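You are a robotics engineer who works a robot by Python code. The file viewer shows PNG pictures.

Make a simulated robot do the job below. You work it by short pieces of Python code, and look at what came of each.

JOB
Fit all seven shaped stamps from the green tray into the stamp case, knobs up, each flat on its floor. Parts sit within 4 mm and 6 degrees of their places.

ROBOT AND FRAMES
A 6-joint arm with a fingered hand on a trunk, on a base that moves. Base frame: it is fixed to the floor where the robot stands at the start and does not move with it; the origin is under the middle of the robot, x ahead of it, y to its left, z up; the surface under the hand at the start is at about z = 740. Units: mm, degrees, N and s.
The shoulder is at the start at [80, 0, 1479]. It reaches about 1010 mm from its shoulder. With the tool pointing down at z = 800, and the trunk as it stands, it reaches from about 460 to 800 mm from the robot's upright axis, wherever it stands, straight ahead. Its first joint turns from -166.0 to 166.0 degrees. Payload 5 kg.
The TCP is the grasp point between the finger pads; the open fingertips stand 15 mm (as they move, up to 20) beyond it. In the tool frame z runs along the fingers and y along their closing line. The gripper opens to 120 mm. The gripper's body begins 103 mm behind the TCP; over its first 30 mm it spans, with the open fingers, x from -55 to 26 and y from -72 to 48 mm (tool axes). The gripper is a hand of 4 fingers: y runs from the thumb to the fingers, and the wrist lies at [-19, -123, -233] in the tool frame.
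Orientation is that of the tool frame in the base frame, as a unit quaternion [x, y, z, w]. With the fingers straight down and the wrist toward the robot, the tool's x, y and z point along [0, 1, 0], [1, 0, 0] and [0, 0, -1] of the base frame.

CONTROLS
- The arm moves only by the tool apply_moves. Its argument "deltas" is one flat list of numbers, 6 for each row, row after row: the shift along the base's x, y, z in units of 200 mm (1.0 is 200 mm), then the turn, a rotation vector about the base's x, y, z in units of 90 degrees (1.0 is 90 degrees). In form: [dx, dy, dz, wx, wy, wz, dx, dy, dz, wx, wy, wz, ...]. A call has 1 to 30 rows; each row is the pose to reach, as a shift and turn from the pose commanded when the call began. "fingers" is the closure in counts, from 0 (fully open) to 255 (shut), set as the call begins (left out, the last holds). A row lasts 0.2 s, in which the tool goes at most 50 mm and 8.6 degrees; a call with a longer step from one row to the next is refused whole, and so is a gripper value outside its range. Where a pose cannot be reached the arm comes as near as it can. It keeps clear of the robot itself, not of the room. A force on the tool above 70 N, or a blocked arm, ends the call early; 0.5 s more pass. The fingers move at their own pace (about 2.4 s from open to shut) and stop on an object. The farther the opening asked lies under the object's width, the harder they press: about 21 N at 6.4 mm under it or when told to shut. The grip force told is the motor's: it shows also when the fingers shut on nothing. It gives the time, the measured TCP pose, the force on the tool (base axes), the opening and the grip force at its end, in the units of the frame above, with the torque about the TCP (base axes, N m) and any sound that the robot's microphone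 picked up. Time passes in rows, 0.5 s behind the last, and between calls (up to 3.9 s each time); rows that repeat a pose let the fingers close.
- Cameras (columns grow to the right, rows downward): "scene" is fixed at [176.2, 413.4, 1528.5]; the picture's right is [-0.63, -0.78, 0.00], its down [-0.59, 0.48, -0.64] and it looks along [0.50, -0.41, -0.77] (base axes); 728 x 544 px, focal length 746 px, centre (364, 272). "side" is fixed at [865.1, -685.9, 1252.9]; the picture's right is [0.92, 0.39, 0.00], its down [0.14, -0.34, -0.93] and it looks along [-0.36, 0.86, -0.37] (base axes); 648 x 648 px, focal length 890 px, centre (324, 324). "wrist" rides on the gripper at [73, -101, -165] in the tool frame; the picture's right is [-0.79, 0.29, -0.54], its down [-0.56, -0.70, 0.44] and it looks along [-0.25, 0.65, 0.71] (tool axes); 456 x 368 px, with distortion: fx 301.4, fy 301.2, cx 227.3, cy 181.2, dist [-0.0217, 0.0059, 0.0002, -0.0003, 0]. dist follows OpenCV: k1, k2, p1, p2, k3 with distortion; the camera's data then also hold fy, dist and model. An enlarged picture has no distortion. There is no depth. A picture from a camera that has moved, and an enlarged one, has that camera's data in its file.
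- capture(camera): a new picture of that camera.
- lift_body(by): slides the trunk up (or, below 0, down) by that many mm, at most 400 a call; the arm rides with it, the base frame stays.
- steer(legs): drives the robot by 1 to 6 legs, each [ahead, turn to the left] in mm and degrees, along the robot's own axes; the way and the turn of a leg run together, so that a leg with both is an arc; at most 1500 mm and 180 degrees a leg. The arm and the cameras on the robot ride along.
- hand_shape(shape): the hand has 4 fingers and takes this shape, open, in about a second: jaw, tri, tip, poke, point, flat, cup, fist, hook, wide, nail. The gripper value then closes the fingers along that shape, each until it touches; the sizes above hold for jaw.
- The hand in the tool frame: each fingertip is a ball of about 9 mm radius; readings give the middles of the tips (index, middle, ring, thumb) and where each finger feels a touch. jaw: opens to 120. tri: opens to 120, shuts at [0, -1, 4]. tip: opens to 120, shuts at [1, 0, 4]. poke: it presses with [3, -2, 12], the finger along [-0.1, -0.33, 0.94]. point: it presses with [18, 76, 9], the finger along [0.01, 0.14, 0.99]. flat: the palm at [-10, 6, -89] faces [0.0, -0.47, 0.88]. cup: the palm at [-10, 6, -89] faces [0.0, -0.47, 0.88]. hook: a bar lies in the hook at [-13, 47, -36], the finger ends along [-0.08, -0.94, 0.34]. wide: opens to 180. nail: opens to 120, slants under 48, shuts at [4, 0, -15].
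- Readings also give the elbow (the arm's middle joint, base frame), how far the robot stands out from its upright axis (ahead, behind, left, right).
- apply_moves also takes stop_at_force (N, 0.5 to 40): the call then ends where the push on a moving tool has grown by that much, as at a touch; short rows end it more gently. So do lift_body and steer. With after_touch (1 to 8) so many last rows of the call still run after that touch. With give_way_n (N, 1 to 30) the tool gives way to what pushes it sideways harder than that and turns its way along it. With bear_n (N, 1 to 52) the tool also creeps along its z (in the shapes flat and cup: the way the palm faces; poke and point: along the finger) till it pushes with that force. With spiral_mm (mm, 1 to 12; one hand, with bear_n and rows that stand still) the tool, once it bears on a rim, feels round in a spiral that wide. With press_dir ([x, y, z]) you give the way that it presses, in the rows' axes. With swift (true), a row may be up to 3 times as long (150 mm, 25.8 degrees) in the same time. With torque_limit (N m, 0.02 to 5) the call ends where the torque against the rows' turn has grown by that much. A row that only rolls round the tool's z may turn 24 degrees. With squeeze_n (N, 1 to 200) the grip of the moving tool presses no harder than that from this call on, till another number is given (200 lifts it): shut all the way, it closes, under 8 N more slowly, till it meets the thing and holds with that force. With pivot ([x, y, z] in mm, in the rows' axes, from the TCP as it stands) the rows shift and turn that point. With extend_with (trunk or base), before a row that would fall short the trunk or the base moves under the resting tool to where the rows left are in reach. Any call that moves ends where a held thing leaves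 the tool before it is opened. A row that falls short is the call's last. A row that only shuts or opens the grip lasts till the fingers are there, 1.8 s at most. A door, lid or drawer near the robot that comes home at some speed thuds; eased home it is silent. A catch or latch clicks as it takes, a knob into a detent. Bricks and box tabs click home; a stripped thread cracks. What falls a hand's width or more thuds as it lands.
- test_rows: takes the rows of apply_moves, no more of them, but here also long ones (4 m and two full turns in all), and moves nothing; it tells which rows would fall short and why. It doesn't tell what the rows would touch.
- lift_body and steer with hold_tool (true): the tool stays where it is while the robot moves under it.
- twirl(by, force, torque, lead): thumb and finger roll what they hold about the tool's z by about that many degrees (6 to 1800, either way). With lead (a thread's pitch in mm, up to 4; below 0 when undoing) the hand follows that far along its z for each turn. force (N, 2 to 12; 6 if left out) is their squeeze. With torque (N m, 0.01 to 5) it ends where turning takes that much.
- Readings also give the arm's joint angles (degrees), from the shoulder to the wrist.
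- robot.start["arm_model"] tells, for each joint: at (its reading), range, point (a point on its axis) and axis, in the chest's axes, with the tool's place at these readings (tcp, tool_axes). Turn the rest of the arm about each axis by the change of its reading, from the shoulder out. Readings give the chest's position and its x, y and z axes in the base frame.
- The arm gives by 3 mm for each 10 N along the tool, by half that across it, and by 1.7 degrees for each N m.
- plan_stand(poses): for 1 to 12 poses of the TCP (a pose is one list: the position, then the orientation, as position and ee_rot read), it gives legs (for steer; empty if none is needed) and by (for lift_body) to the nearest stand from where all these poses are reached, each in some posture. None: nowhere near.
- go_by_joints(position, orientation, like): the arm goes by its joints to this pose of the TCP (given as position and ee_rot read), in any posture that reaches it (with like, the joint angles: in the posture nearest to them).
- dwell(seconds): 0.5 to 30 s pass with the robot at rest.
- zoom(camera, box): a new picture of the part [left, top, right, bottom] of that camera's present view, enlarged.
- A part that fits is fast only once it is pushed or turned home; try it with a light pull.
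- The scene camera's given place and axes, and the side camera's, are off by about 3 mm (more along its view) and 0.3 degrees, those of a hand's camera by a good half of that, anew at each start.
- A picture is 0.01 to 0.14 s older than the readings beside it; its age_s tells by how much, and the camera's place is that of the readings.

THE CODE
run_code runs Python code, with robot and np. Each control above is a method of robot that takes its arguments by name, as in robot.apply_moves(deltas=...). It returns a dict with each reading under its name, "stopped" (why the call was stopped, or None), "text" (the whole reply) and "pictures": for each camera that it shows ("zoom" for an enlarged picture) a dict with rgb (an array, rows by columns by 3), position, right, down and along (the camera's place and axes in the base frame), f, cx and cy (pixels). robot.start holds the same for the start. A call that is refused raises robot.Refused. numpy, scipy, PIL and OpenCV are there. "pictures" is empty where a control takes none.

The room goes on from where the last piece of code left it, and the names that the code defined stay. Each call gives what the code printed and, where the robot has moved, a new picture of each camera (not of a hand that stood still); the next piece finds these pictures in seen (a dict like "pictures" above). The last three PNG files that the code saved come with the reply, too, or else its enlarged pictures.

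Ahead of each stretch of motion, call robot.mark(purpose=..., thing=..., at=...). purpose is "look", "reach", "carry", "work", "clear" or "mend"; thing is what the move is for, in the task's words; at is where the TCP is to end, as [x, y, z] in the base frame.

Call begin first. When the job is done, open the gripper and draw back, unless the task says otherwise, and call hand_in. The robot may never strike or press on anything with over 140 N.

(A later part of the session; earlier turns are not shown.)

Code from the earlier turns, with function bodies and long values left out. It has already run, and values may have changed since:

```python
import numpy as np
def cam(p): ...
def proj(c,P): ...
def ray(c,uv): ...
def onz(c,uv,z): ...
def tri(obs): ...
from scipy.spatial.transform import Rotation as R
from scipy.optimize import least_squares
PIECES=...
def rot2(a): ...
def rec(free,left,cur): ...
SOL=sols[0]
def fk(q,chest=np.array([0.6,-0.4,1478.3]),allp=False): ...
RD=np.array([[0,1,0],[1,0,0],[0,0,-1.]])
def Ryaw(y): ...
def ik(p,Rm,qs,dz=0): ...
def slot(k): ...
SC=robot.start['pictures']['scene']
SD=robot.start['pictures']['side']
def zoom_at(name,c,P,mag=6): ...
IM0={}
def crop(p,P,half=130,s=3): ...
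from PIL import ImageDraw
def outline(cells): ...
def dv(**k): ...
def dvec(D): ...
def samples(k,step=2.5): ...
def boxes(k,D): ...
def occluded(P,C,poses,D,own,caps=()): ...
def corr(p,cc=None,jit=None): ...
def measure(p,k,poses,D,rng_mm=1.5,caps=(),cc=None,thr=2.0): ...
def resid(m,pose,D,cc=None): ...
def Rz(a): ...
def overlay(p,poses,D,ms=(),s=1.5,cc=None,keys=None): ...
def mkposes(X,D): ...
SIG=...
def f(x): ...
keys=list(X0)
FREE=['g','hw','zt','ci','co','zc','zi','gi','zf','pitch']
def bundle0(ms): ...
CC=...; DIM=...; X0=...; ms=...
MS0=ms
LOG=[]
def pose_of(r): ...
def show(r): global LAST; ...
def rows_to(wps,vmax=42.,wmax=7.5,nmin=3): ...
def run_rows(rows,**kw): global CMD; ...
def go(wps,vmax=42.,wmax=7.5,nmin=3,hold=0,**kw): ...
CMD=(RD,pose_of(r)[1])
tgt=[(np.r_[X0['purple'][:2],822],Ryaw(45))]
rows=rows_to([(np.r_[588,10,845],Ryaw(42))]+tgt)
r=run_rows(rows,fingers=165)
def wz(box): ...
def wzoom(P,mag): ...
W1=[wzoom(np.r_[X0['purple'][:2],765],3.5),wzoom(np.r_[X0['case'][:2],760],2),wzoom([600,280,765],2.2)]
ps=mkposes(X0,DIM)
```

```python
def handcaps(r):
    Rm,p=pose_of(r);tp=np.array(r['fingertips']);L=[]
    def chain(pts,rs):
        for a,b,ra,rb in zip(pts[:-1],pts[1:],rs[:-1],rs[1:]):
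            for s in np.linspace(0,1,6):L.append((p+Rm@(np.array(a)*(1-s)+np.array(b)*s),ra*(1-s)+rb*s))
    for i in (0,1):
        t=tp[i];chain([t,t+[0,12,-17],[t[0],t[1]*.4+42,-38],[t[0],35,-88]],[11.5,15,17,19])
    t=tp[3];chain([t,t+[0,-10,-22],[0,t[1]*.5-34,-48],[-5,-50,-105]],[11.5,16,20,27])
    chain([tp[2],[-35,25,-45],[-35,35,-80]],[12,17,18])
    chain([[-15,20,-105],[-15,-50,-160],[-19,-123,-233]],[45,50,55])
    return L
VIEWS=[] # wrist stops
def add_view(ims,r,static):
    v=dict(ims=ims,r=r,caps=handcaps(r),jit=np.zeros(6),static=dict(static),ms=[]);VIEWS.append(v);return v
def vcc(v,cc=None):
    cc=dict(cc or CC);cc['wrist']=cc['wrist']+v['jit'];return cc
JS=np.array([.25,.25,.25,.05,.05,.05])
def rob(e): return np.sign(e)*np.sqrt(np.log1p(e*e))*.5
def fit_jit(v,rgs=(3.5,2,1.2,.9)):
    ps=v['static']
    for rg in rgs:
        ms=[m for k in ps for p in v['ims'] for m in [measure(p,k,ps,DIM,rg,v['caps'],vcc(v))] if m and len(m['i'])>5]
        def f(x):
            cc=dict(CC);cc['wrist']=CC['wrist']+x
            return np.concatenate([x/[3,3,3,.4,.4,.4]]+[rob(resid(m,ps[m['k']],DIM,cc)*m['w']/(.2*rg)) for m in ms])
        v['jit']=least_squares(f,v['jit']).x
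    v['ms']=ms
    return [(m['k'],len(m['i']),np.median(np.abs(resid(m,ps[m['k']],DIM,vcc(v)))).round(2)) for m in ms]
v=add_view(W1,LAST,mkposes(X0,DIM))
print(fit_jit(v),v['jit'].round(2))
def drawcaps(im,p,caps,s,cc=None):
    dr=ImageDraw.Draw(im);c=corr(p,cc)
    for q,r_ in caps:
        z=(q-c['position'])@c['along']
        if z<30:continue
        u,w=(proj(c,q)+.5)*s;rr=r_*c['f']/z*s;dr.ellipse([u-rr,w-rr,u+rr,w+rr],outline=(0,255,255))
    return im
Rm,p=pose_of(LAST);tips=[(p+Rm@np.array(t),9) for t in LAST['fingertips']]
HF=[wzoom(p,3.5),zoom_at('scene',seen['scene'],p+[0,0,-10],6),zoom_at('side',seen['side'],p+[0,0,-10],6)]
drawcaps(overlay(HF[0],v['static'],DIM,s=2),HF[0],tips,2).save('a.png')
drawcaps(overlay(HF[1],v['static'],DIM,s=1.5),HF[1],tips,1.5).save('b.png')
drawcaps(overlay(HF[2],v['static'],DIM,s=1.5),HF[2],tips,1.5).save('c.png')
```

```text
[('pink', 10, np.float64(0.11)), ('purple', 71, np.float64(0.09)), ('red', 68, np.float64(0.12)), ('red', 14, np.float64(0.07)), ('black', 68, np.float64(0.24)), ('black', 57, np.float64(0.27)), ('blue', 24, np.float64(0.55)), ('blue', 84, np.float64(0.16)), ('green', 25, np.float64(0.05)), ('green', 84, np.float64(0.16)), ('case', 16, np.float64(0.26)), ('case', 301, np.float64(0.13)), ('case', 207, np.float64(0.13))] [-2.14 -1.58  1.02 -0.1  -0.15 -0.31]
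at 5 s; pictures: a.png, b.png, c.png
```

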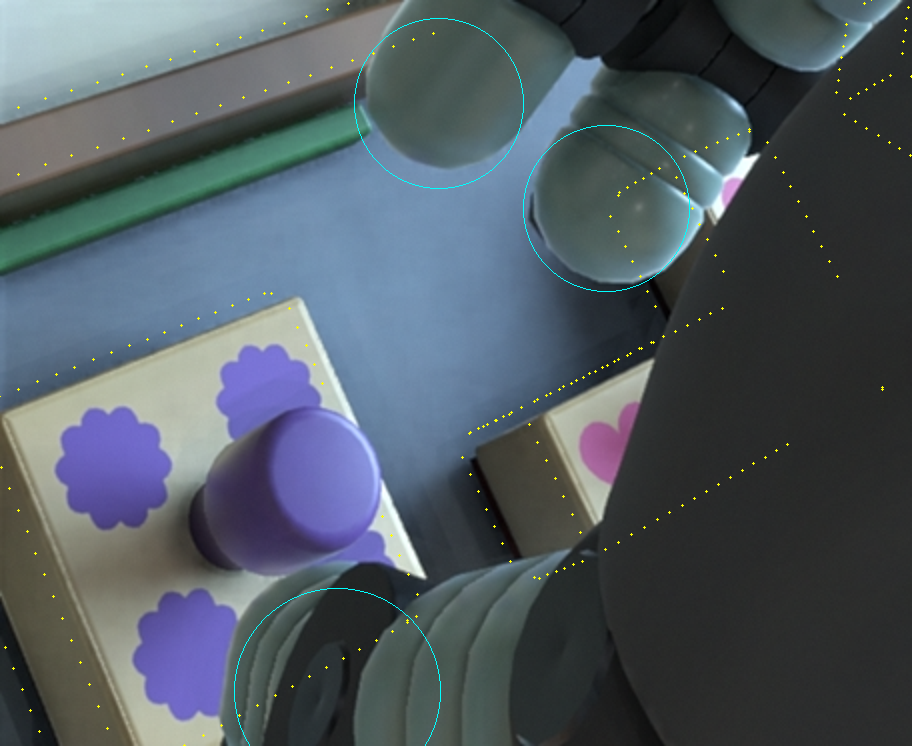

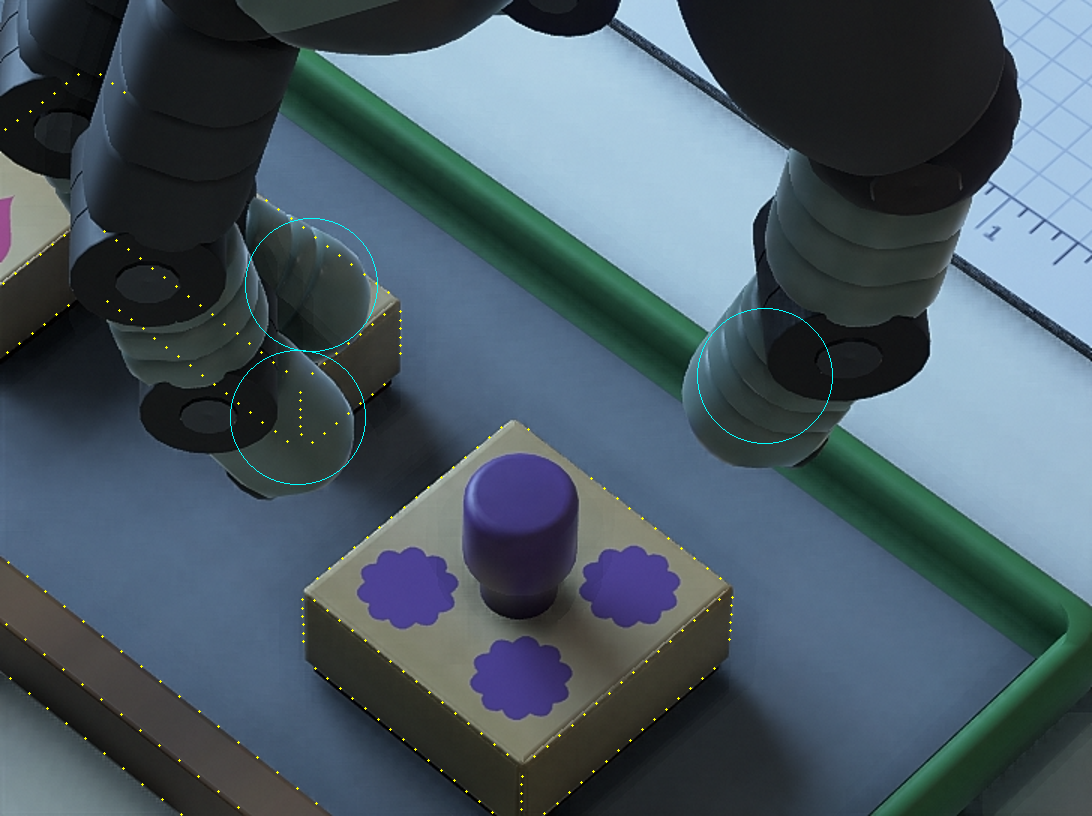

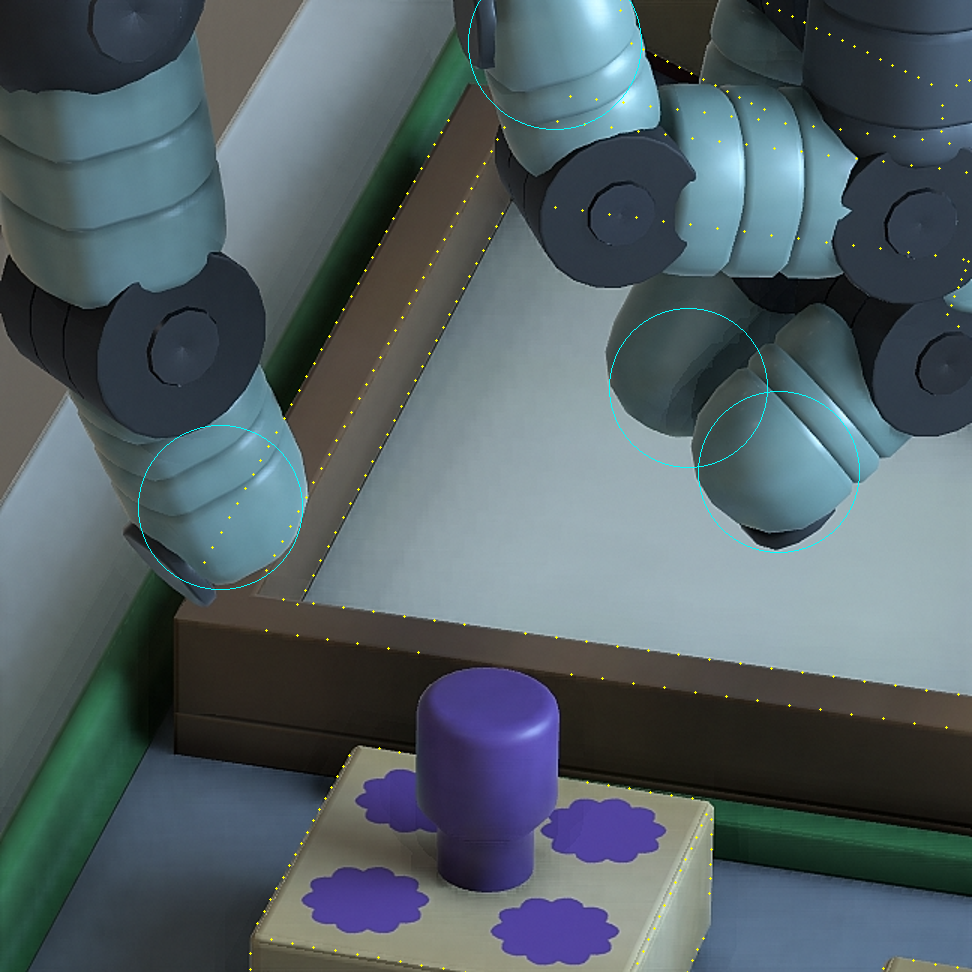

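```python
from scipy.sparse import lil_matrix
def bundle(views,free=FREE):
    # pieces in v['static'] at their start pose are the shared unknowns
    nf=len(free);o=18+nf;o2=o+3*len(keys)
    def un(x):
        cc=dict(scene=x[:6],side=x[6:12],wrist=x[12:18]);D=dict(DIM);D.update(zip(free,x[18:o]))
        X={k:x[o+3*i:][:3] for i,k in enumerate(keys)};J=[x[o2+6*i:][:6] for i in range(len(views))];return cc,D,X,J
    def f(x):
        cc,D,X,J=un(x);ps=mkposes(X,D)
        r=[x[:6]/SIG['scene'],x[6:12]/SIG['side'],x[12:18]/SIG['wrist'],[(D['pitch']-22)/.02]]+[j/JS for j in J]
        for m in MS0:r.append(rob(resid(m,ps[m['k']],D,cc)*m['w']/.2)*.6)
        for v,j in zip(views,J):
            c2=dict(cc);c2['wrist']=cc['wrist']+j
            for m in v['ms']:r.append(rob(resid(m,ps[m['k']],D,c2)*m['w']/.25)*.6)
        return np.concatenate(r)
    x=np.r_[CC['scene'],CC['side'],CC['wrist'],[DIM[n] for n in free],np.concatenate([X0[k] for k in keys]),np.concatenate([v['jit'] for v in views])]
    r=least_squares(f,x,x_scale='jac',max_nfev=30);cc,D,X,J=un(r.x)
    for v,j in zip(views,J):v['jit']=j;v['static']={k:q for k,q in mkposes(X,D).items() if k in v['static']}
    return cc,D,X
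CC,DIM,X0=bundle(VIEWS)
def report():
    print({k:v.round(2) for k,v in CC.items()},{k:round(float(v),2) for k,v in DIM.items()})
    for k in keys:print(k,X0[k].round(2))
    print([v['jit'].round(2) for v in VIEWS])
report()
print([(m['k'],len(m['i']),float(np.median(np.abs(resid(m,v['static'][m['k']],DIM,vcc(v)))).round(2))) for m in v['ms']])
c=corr(HF[2]);P=np.r_[X0['purple'][:2],DIM['zt']]
for z in (0,7,10,20,22,24):print(z,((proj(c,P+[0,0,z])+.5)*1.5).round())
ps=mkposes(X0,DIM)
drawcaps(overlay(HF[0],ps,DIM,s=2),HF[0],tips,2).save('a.png')
drawcaps(overlay(HF[1],ps,DIM,s=1.5),HF[1],tips,1.5).save('b.png')
drawcaps(overlay(HF[2],ps,DIM,s=1.5),HF[2],tips,1.5).save('c.png')
```

```text
{'scene': array([0.53, 0.81, 1.36, 0.04, 0.21, 0.21]), 'side': array([ 0.17, -0.96, -6.34,  0.13,  0.07,  0.01]), 'wrist': array([-0.45, -0.42,  0.74, -0.12, -0.08, -0.2 ])} {'pitch': 22.0, 'g': 0.38, 'hw': 16.89, 'hr': 18.0, 'rk': 8.0, 'zt': 766.83, 'ci': 0.68, 'co': 8.47, 'zc': 765.96, 'zi': 766.19, 'gi': 1.01, 'zf': 752.89}
pink [673.67  38.07   6.39]
purple [592.44  44.33   5.97]
orange [769.7   64.54 139.83]
red [738.83 157.05 157.15]
black [692.68 242.05  27.8 ]
blue [681.12 310.09 -27.6 ]
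green [555.3  277.   -27.45]
case [591.01 164.97   7.37]
[array([-0.01, -0.01,  0.01, -0.01, -0.01, -0.02])]
[('pink', 10, 0.12), ('purple', 71, 0.06), ('red', 68, 0.1), ('red', 14, 0.04), ('black', 68, 0.21), ('black', 57, 0.23), ('blue', 24, 0.51), ('blue', 84, 0.15), ('green', 25, 0.05), ('green', 84, 0.11), ('case', 16, 0.2), ('case', 301, 0.12), ('case', 207, 0.13)]
0 [485. 867.]
7 [486. 813.]
10 [486. 790.]
20 [487. 713.]
22 [488. 698.]
24 [488. 683.]
at 5 s; pictures: a.png, b.png, c.png
```

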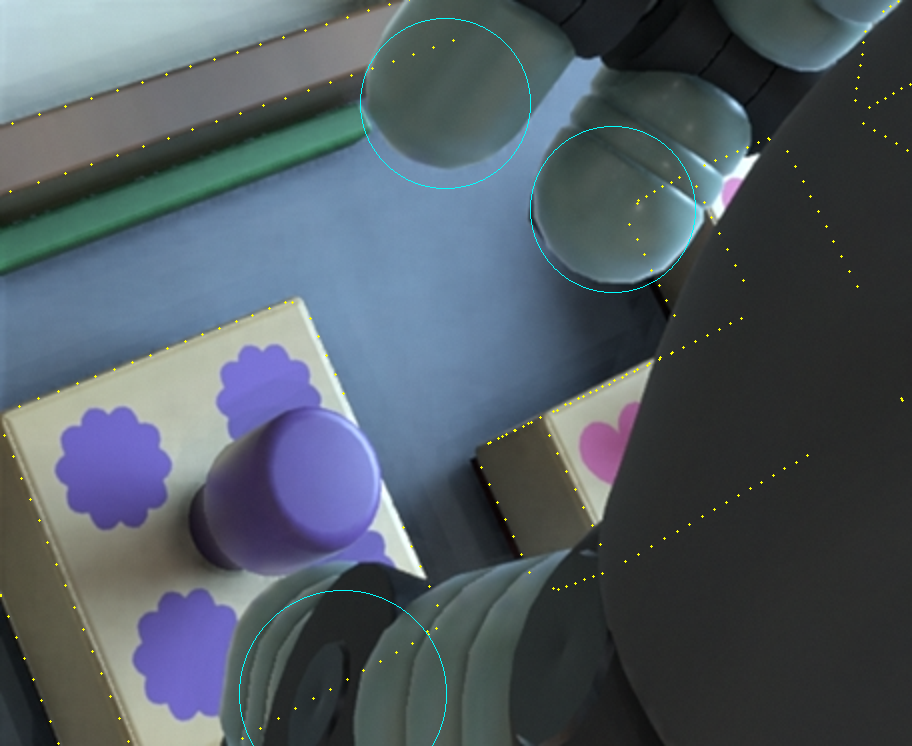

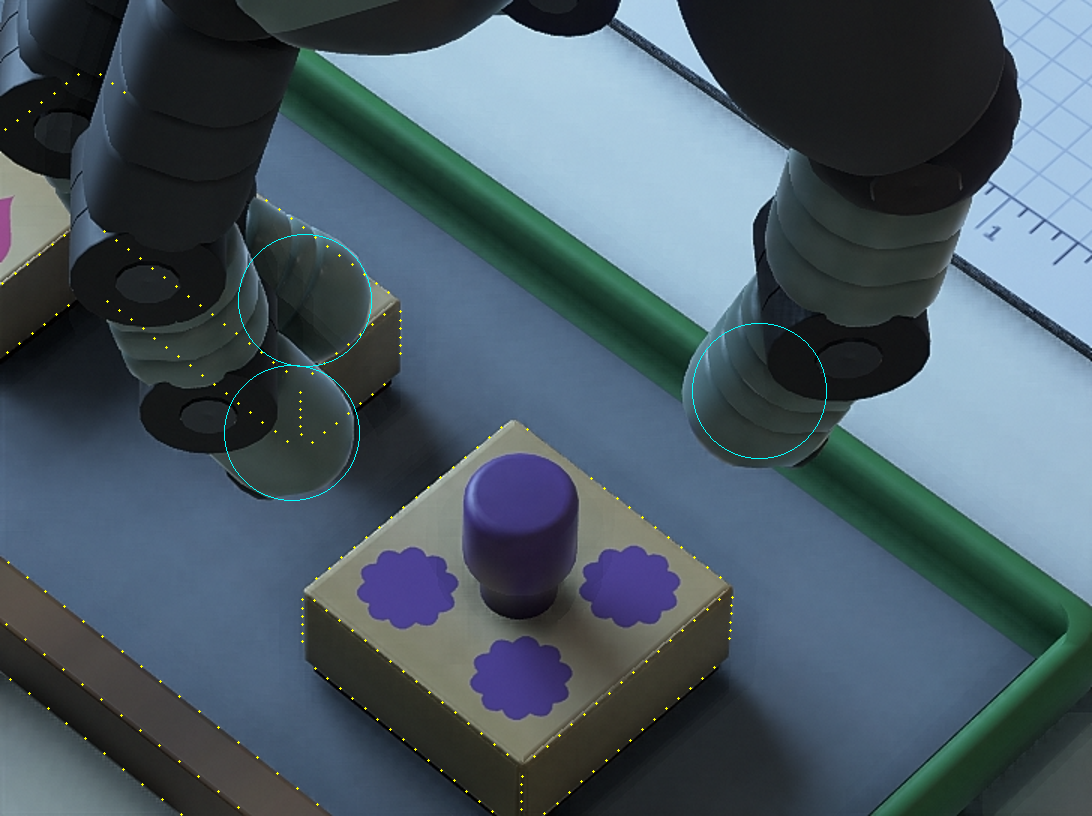

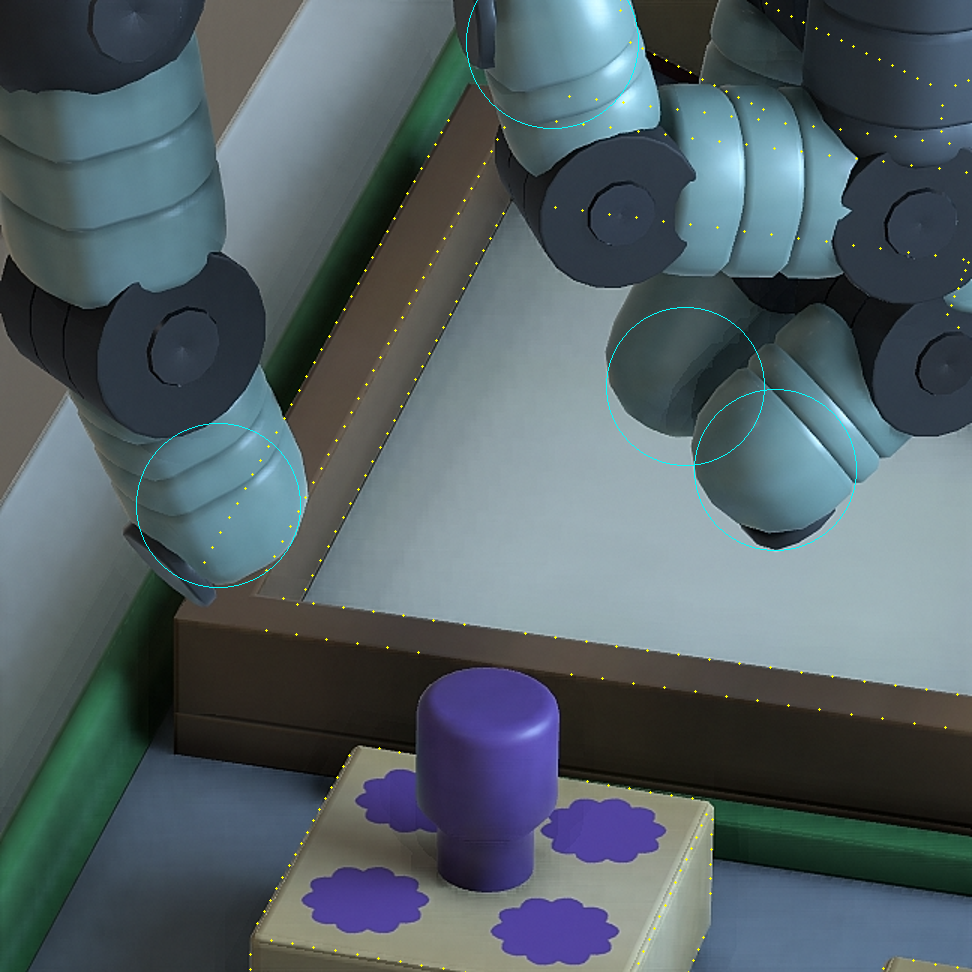

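```python
def to_meas(p,Rm):
    """commanded pose that should give this measured pose"""
    Rr,pr=pose_of(LAST)
    return (np.array(p)+CMD[1]-pr, Rm@Rr.T@CMD[0])
GOFF=np.array([0.,2.,0]);GZ=17.7
def grasp_pose(k,yaw):
    Rm=Ryaw(yaw);return np.r_[X0[k][:2],DIM['zt']+GZ]-Rm@GOFF,Rm
gp=grasp_pose('purple',45);print(gp[0])
t=to_meas(*gp)
r=go([(t[0]+[0,0,15],t[1]),t],vmax=16,fingers=190)
r=run_rows(np.zeros((3,6)),fingers=255,squeeze_n=10)
print(r['text'])
```

```text
[591.02865284  42.92010284 784.52584841]
t 6.7 pos [592.5  43.7 784.8] rot [ 0.08 -0.25 45.08] F [0.1, 1.0, -0.5] M [0.01, 0.0, 0.0] open 32.7 grip 0.0 stop None
   tips [[11.1, 23.7, 4.5], [-11.0, 24.1, 3.5], [-33.2, -8.0, -64.7], [-0.3, -25.2, 2.9]] {"joints allow a turn about the tool's z of": [150.0, -110.0]}
t 8.8 pos [592.3  43.6 784.7] rot [ 0.08 -0.25 45.08] F [0.4, 0.1, -0.2] M [0.04, 0.0, -0.03] open 9.1 grip 6.9 stop None
   tips [[10.3, 12.0, 4.5], [-11.3, 12.1, 4.1], [-32.8, -8.4, -70.5], [0.6, -14.3, 3.1]] {'mean force': [-0.07, -0.1, 0.19], 'touch': [[5.7, 6.7, 5.1], [-5.2, 8.1, 4.0], None, [0.1, -5.2, 3.5]], "joints allow a turn about the tool's z of": [150.0, -110.0]}
clock: 8.8
position: [592.3, 43.6, 784.7]
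ee_rot: [0.382, 0.924, 0.002, 0.001]
wrist_force: [0.4, 0.1, -0.2]
mean force: [-0.07, -0.1, 0.19]
moment: [0.04, 0.0, -0.03]
opening: 9.1
finger_force: 6.9
shape: tri
fingertips: [[10.3, 12.0, 4.5], [-11.3, 12.1, 4.1], [-32.8, -8.4, -70.5], [0.6, -14.3, 3.1]]
touch: [[5.7, 6.7, 5.1], [-5.2, 8.1, 4.0], -, [0.1, -5.2, 3.5]]
joint angles: [7.4, 9.0, 0.0, 93.0, 29.3, -78.7, -52.3]
elbow: [182.6, -12.3, 984.4]
joints allow a turn about the tool's z of: [150.0, -110.0]
trunk travel left (down, up): [-658.0, 182.0]
robot x, y, heading: [5.4, 1.0, -0.1]
stands out: [661.0, 296.0, 338.0, 338.0]
chest position: [-0.0, 0.2, 1379.6]
chest axes: [[1.0, 0.0, 0.0], [0.0, 1.0, 0.0], [0.0, 0.0, 1.0]]
at 9 s; pictures: scene, wrist, side
```

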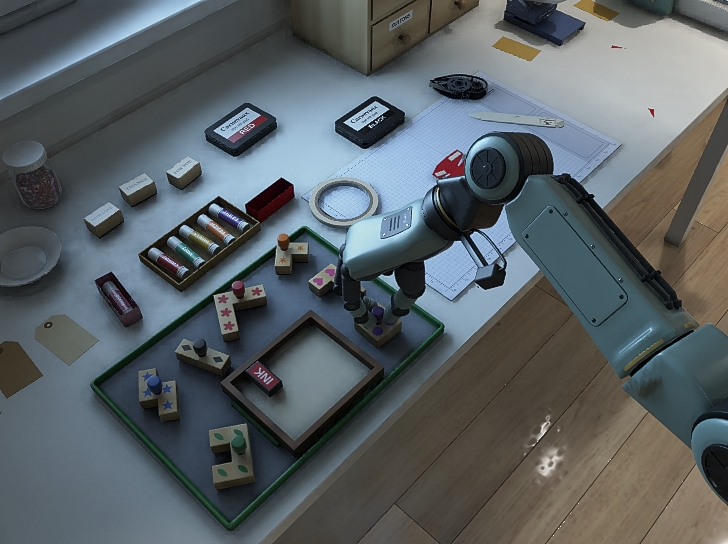

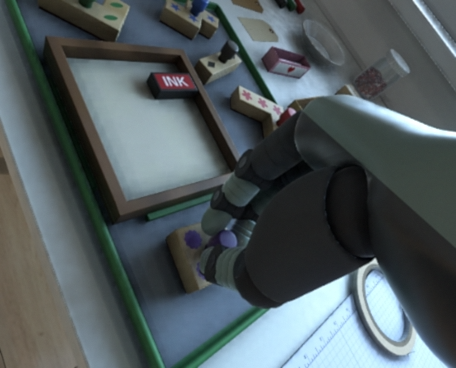

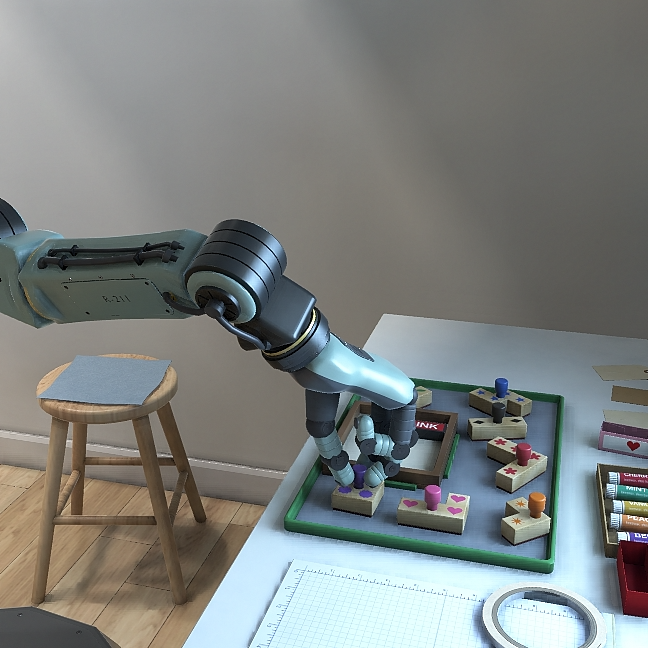

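```python
STATE=mkposes(X0,DIM)   # current poses of all parts
def center(k,pose): return pose[1]+pose[0]@np.r_[(np.mean(PIECES[k]['cells'],0)-PIECES[k]['knob'])*22,-5]
def snap(k,pose,wrist=True):
    c=center(k,pose)
    ims=[zoom_at('scene',seen['scene'],c,6),zoom_at('side',seen['side'],c,6)]
    if wrist: ims.append(wzoom(c,2.6))
    return ims
def fit_piece(k,pose,ims,caps,cc=None,rgs=(3,2,1.2,.8),flat=False,state=None,prior=(4,4,4,4,4,4)):
    st=dict(state or STATE);pose0=pose
    def mk(x): return (R.from_rotvec(x[3:],degrees=True).as_matrix()@pose0[0],pose0[1]+x[:3])
    sg=np.array(prior,float)
    if flat: sg[2:5]=.01
    x=np.zeros(6)
    for rg in rgs:
        st[k]=mk(x)
        ms=[m for p in ims for m in [measure(p,k,st,DIM,rg,caps,cc)] if m and len(m['i'])>3]
        def f(x):
            q=mk(x);return np.concatenate([x/sg]+[rob(resid(m,q,DIM,cc)*m['w']/(.2*rg)) for m in ms])
        r=least_squares(f,x);x=r.x
    q=mk(x);sd=np.sqrt(np.diag(np.linalg.inv(r.jac.T@r.jac)))
    print(k,'pos',q[1].round(2),'tilt,yaw',ang(q[0]).round(2),'sd',sd.round(2),[(m['p']['name'],len(m['i']),float(np.median(np.abs(resid(m,q,DIM,cc))).round(2))) for m in ms])
    return q,ms
def ang(Rm):
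    z=Rm[:,2];return np.array([np.degrees(-z[1]),np.degrees(z[0]),np.degrees(np.arctan2(Rm[1,0]-Rm[0,1],Rm[0,0]+Rm[1,1]))])
def save3(ims,st,ms,cc=None,only=None):
    for p,n in zip(ims,'abc'):overlay(p,st,DIM,ms,s=2 if p['name']=='wrist' else 1.4,cc=cc,keys=only).save(n+'.png')
def inhand(q,r=None):
    Rm,p=pose_of(r or LAST);return Rm.T@q[0],Rm.T@(q[1]-p)
v=add_view([wzoom(np.r_[X0['case'][:2],760],1.8),wzoom([690,220,765],2.5)],LAST,{k:q for k,q in STATE.items() if k!='purple'})
print(fit_jit(v),v['jit'].round(2))
ims=snap('purple',STATE['purple'])
q,ms=fit_piece('purple',STATE['purple'],ims,v['caps'],vcc(v))
STATE['purple']=q;print(inhand(q)[1])
save3(ims,STATE,ms,vcc(v))
```

```text
[('red', 81, np.float64(0.12)), ('red', 85, np.float64(0.12)), ('black', 84, np.float64(0.26)), ('black', 84, np.float64(0.14)), ('blue', 64, np.float64(0.14)), ('blue', 79, np.float64(0.15)), ('green', 23, np.float64(0.04)), ('case', 292, np.float64(0.14)), ('case', 124, np.float64(0.11))] [ 0.14 -0.37 -1.44 -0.02 -0.   -0.04]
purple pos [593.72  45.56 767.27] tilt,yaw [-0.46  0.95  3.67] sd [0.05 0.07 0.08 0.32 0.29 0.2 ] [('scene', 70, 0.15), ('side', 76, 0.04), ('wrist', 51, 0.09)]
[ 0.38381515  2.30691468 17.44111725]
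at 9 s; pictures: a.png, b.png, c.png
```

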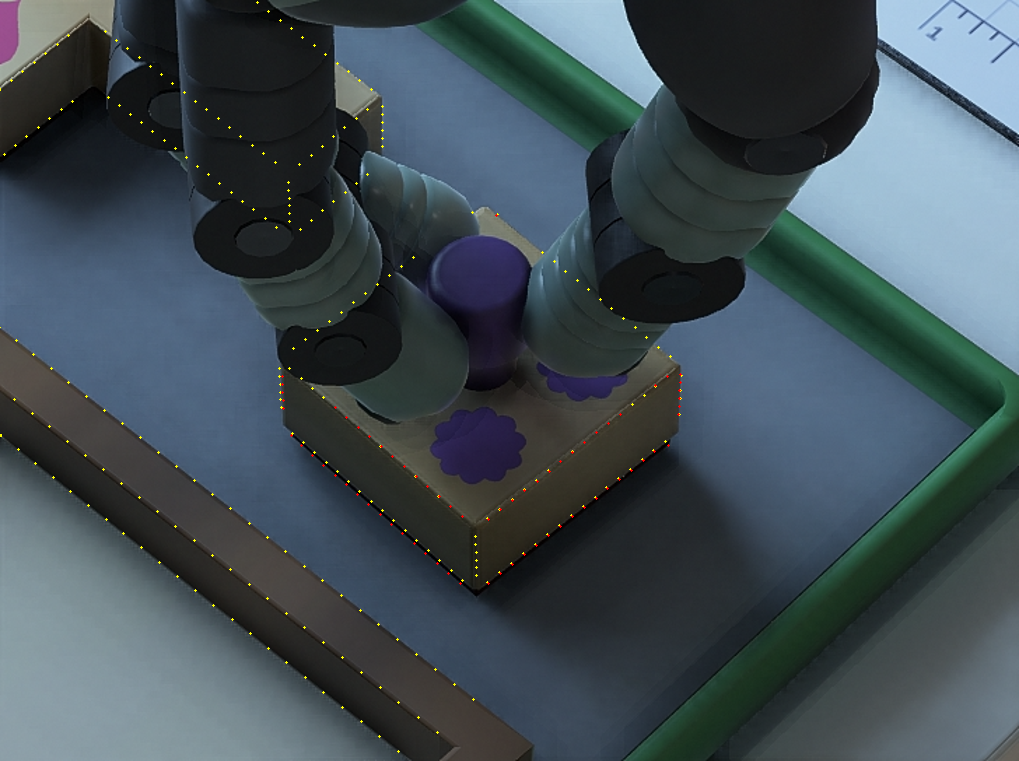

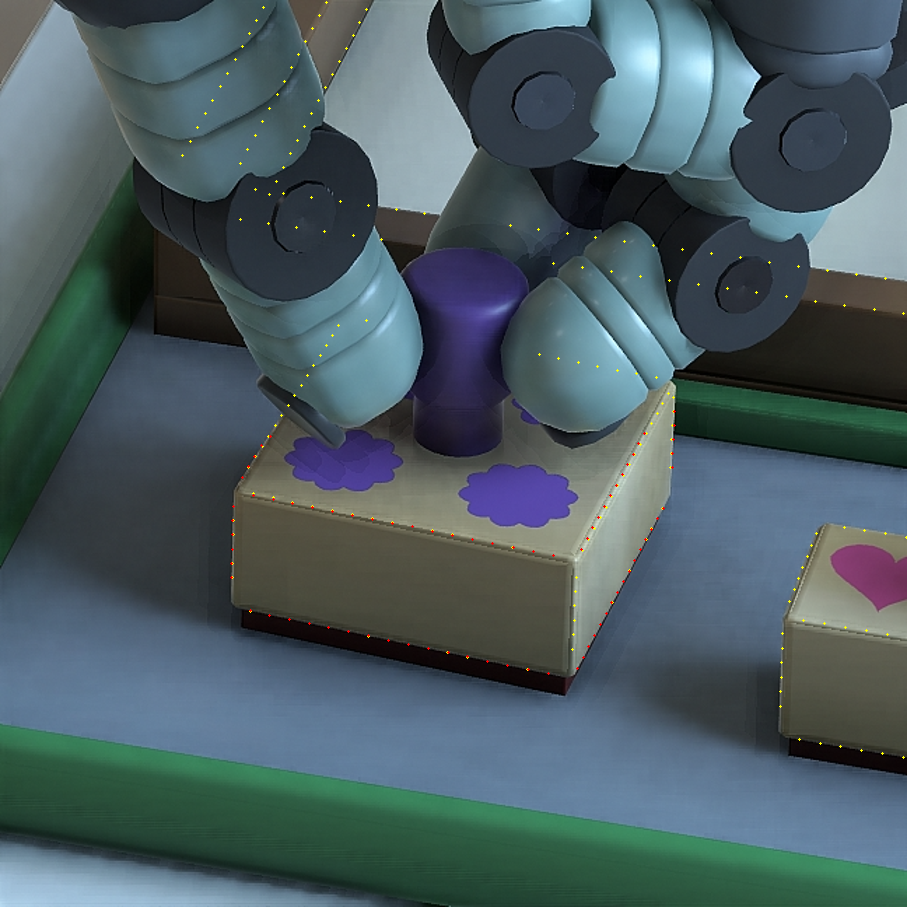

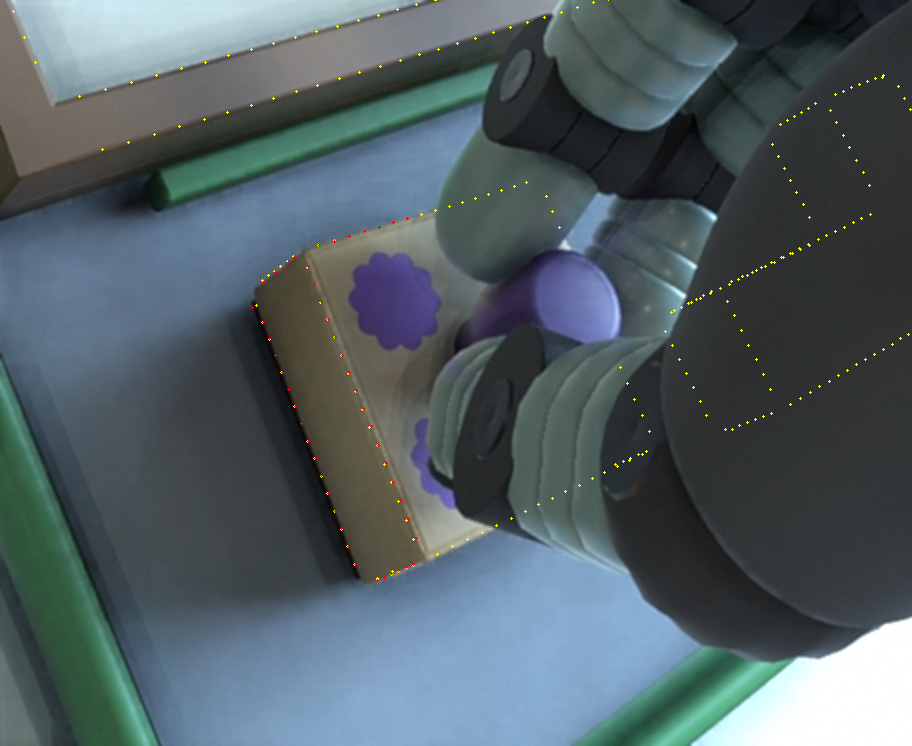

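```python
def slot_pose(k,off=(0,0),z=None):
    Rc,tc=STATE['case'];s,rr,kb=SOL[k]
    p=tc+Rc@np.r_[(kb-np.array([2,2.5]))*22+off,0];p[2]=DIM['zf']+20 if z is None else z
    return Rc@Rz(90*rr),p
def in_case(k,q):
    Rs,ps=slot_pose(k);Rc=STATE['case'][0]
    return (Rc.T@(q[1]-ps)).round(2),ang(Rc.T@q[0]@Rs.T@Rc).round(2)
def cmd_for(q_now,q_want,level=True):
    """commanded tool pose that takes the held part from q_now to q_want"""
    dR=q_want[0]@q_now[0].T
    if not level: dR=Rz(ang(q_want[0])[2]-ang(q_now[0])[2])
    Rm,p=pose_of(LAST)
    pn=q_want[1]+dR@(p-q_now[1])
    return CMD[1]+pn-p,dR@CMD[0]
HELD=inhand(STATE['purple'])
want=slot_pose('purple',(1,-1),790)
t=cmd_for(STATE['purple'],want,level=False)
robot.mark(purpose='carry',thing='purple stamp',at=(slot_pose('purple')[1]+[0,0,17.5]).round(1).tolist())
up=CMD[1]+[0,0,28]
r=go([(up,CMD[0]),(up*.8+t[0]*.2+[0,0,8],CMD[0]),(t[0]+[3,-12,10],t[1]),t],vmax=26)
def held_guess():
    Rm,p=pose_of(LAST);return Rm@HELD[0],p+Rm@HELD[1]
def look_held(k,flat=False):
    global HELD
    STATE[k]=held_guess()
    v=add_view([wzoom(np.r_[X0['case'][:2],760],1.5),wzoom(center(k,STATE[k])+[0,0,-10],2.2)],LAST,{a:q for a,q in STATE.items() if a!=k})
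    v['caps']=v['caps']+[(STATE[k][1]+STATE[k][0]@np.r_[(np.array(c)-PIECES[k]['knob'])*22,-10],20) for c in PIECES[k]['cells']]
    print(fit_jit(v,(2.5,1.5,.9)),v['jit'].round(2))
    ims=snap(k,STATE[k])
    q,ms=fit_piece(k,STATE[k],ims,handcaps(LAST),vcc(v),flat=flat)
    STATE[k]=q;HELD=inhand(q);print('in hand',HELD[1].round(2),'in case',in_case(k,q))
    save3(ims,STATE,ms,vcc(v));return ims,ms,v
ims,ms,v=look_held('purple')
```

```text
t 11.2 pos [551.3 202.8 807.5] rot [-0.08 -0.25 48.78] F [0.4, 0.3, 0.2] M [-0.02, 0.02, -0.04] open 9.1 grip 7.1 stop None
   tips [[11.4, 11.8, 3.9], [-11.3, 12.1, 4.1], [-33.3, -5.8, -77.5], [0.6, -14.3, 3.1]] {'touch': [[5.0, 6.7, 4.8], [-6.9, 8.9, 3.3], None, [0.0, -5.7, 2.4]], "joints allow a turn about the tool's z of": [130.0, -90.0]}
[('blue', 28, np.float64(0.08)), ('green', 90, np.float64(0.14)), ('green', 20, np.float64(0.08))] [-0.62 -0.63 -0.96 -0.03  0.09  0.02]
purple pos [552.09 203.28 790.84] tilt,yaw [-0.22  1.24  6.88] sd [0.09 0.08 0.16 0.59 0.36 0.26] [('scene', 60, 0.11), ('side', 60, 0.09)]
in hand [-0.23  0.83 16.66] in case (array([-0.68, -1.02, 17.95]), array([-0.06,  1.26, -0.49]))
at 11 s; pictures: scene, wrist, side, a.png, b.png, c.png
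```

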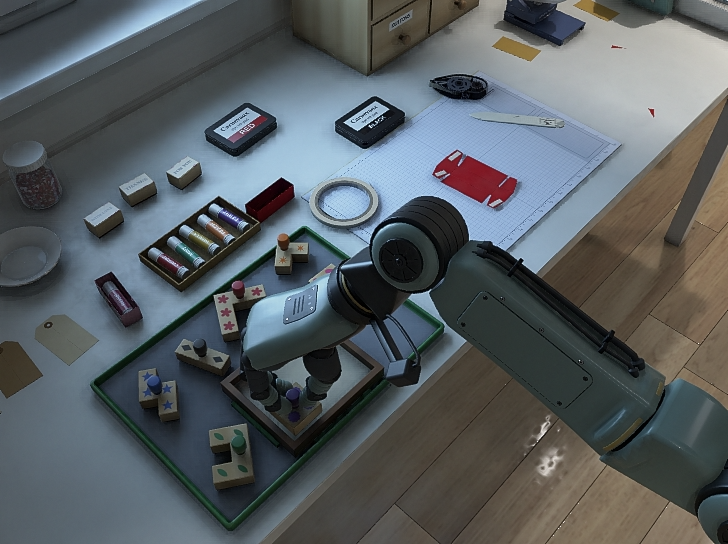

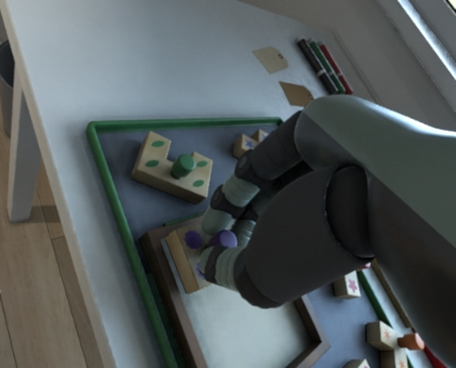

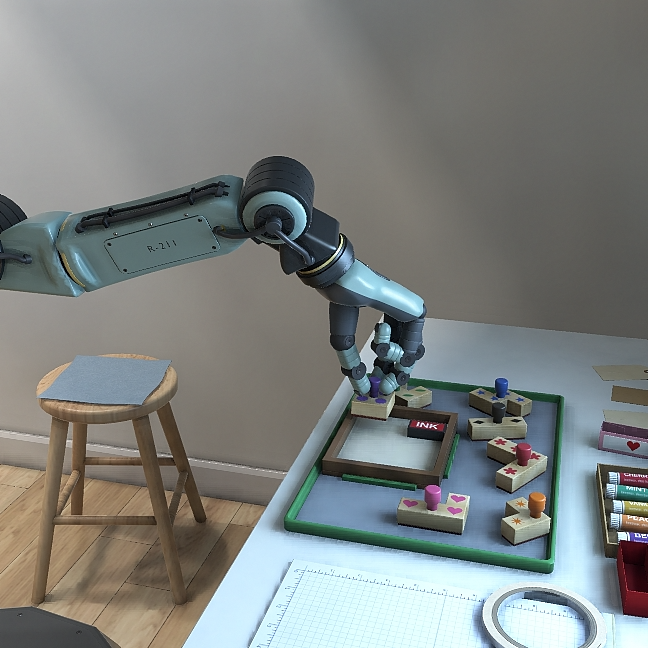

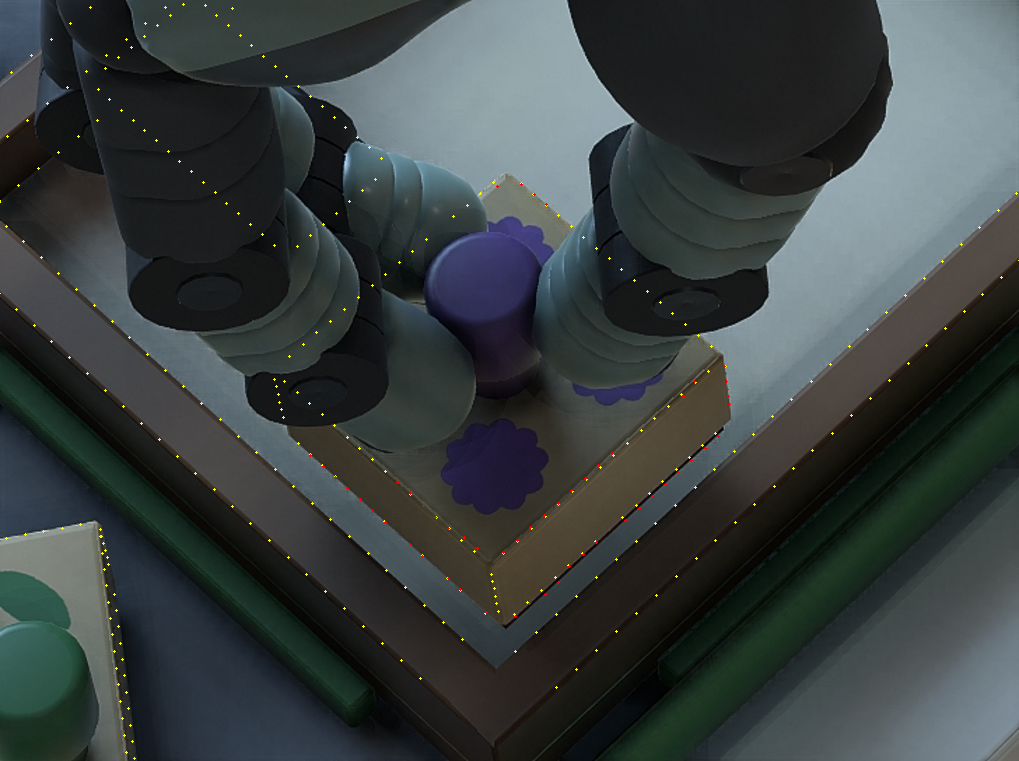

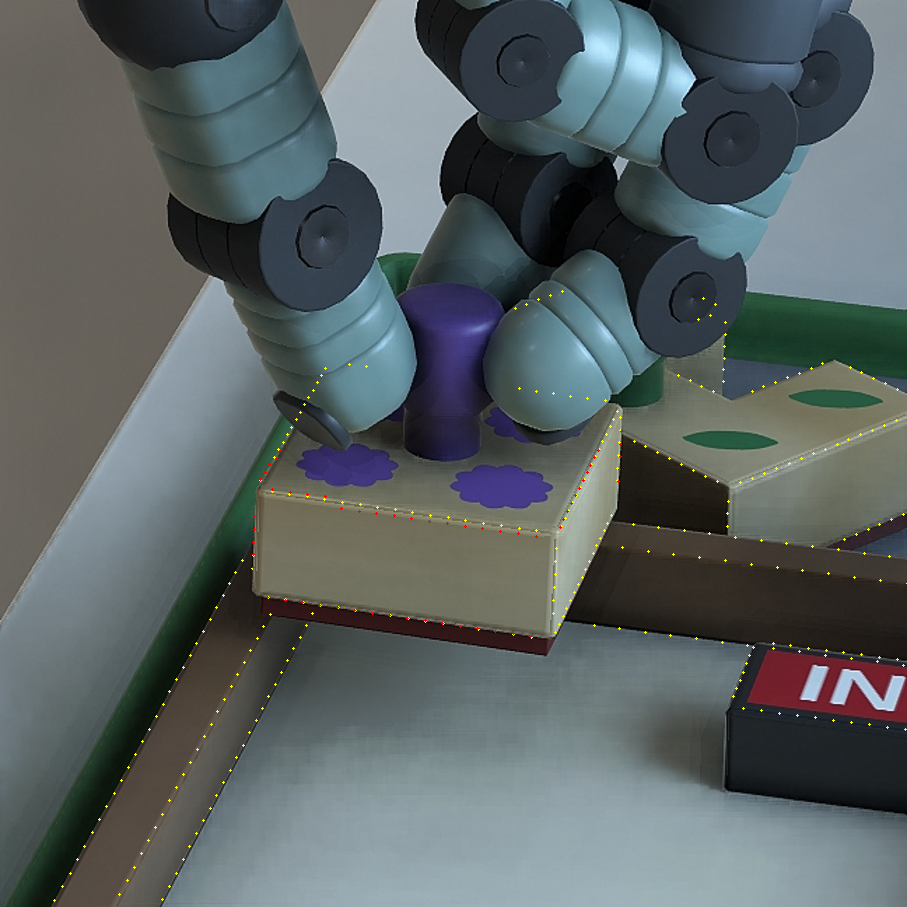

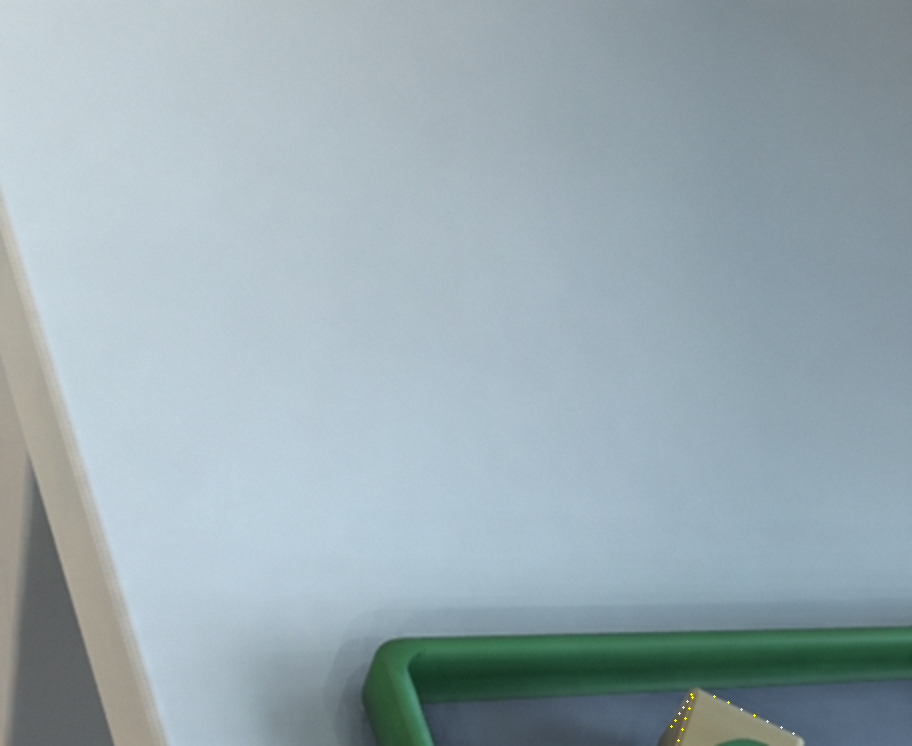

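```python
VIEWS.pop()
CURW=None
def fresh():
    global CURW
    CURW=robot.capture(camera='wrist')['pictures']['wrist']
def wzoom(P,mag): return zoom_at('wrist',CURW,P,mag)
def snap(k,pose,wrist=True):
    c=center(k,pose)
    ims=[zoom_at('scene',SC,c,6),zoom_at('side',SD,c,6)]
    if wrist: ims.append(wzoom(c,2.6))
    return ims
def look_held(k,flat=False,guess=True):
    global HELD
    fresh()
    if guess: STATE[k]=held_guess()
    w=dict(CURW);w['name']='wrist'
    v=add_view([wz([0,0,260,210]),wz([60,160,320,368]),wz([200,160,456,368])],LAST,{a:q for a,q in STATE.items() if a!=k})
    v['caps']=v['caps']+[(STATE[k][1]+STATE[k][0]@np.r_[(np.array(c)-PIECES[k]['knob'])*22,-10],20) for c in PIECES[k]['cells']]
    o=fit_jit(v,(2.5,1.5,.9));print([(a,b,float(c)) for a,b,c in o],v['jit'].round(2))
    ims=snap(k,STATE[k])
    q,ms=fit_piece(k,STATE[k],ims,handcaps(LAST),vcc(v),flat=flat)
    STATE[k]=q;HELD=inhand(q);print('in hand',HELD[1].round(2),'in case',in_case(k,q))
    save3(ims,STATE,ms,vcc(v));return ims,ms,v
ims,ms,v=look_held('purple')
```

```text
[('blue', 25, 0.12), ('green', 94, 0.07), ('green', 70, 0.1), ('green', 16, 0.02), ('case', 44, 0.12), ('case', 8, 0.05)] [-0.6  -0.62 -0.72 -0.02  0.09 -0.05]
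purple pos [551.94 203.3  790.59] tilt,yaw [-0.4   1.93  6.17] sd [0.09 0.08 0.17 0.54 0.4  0.24] [('scene', 64, 0.16), ('side', 61, 0.28), ('wrist', 47, 0.3)]
in hand [-0.1   0.75 16.91] in case (array([-0.83, -0.98, 17.7 ]), array([-0.15,  1.97, -1.2 ]))
at 11 s; pictures: a.png, b.png, c.png
```

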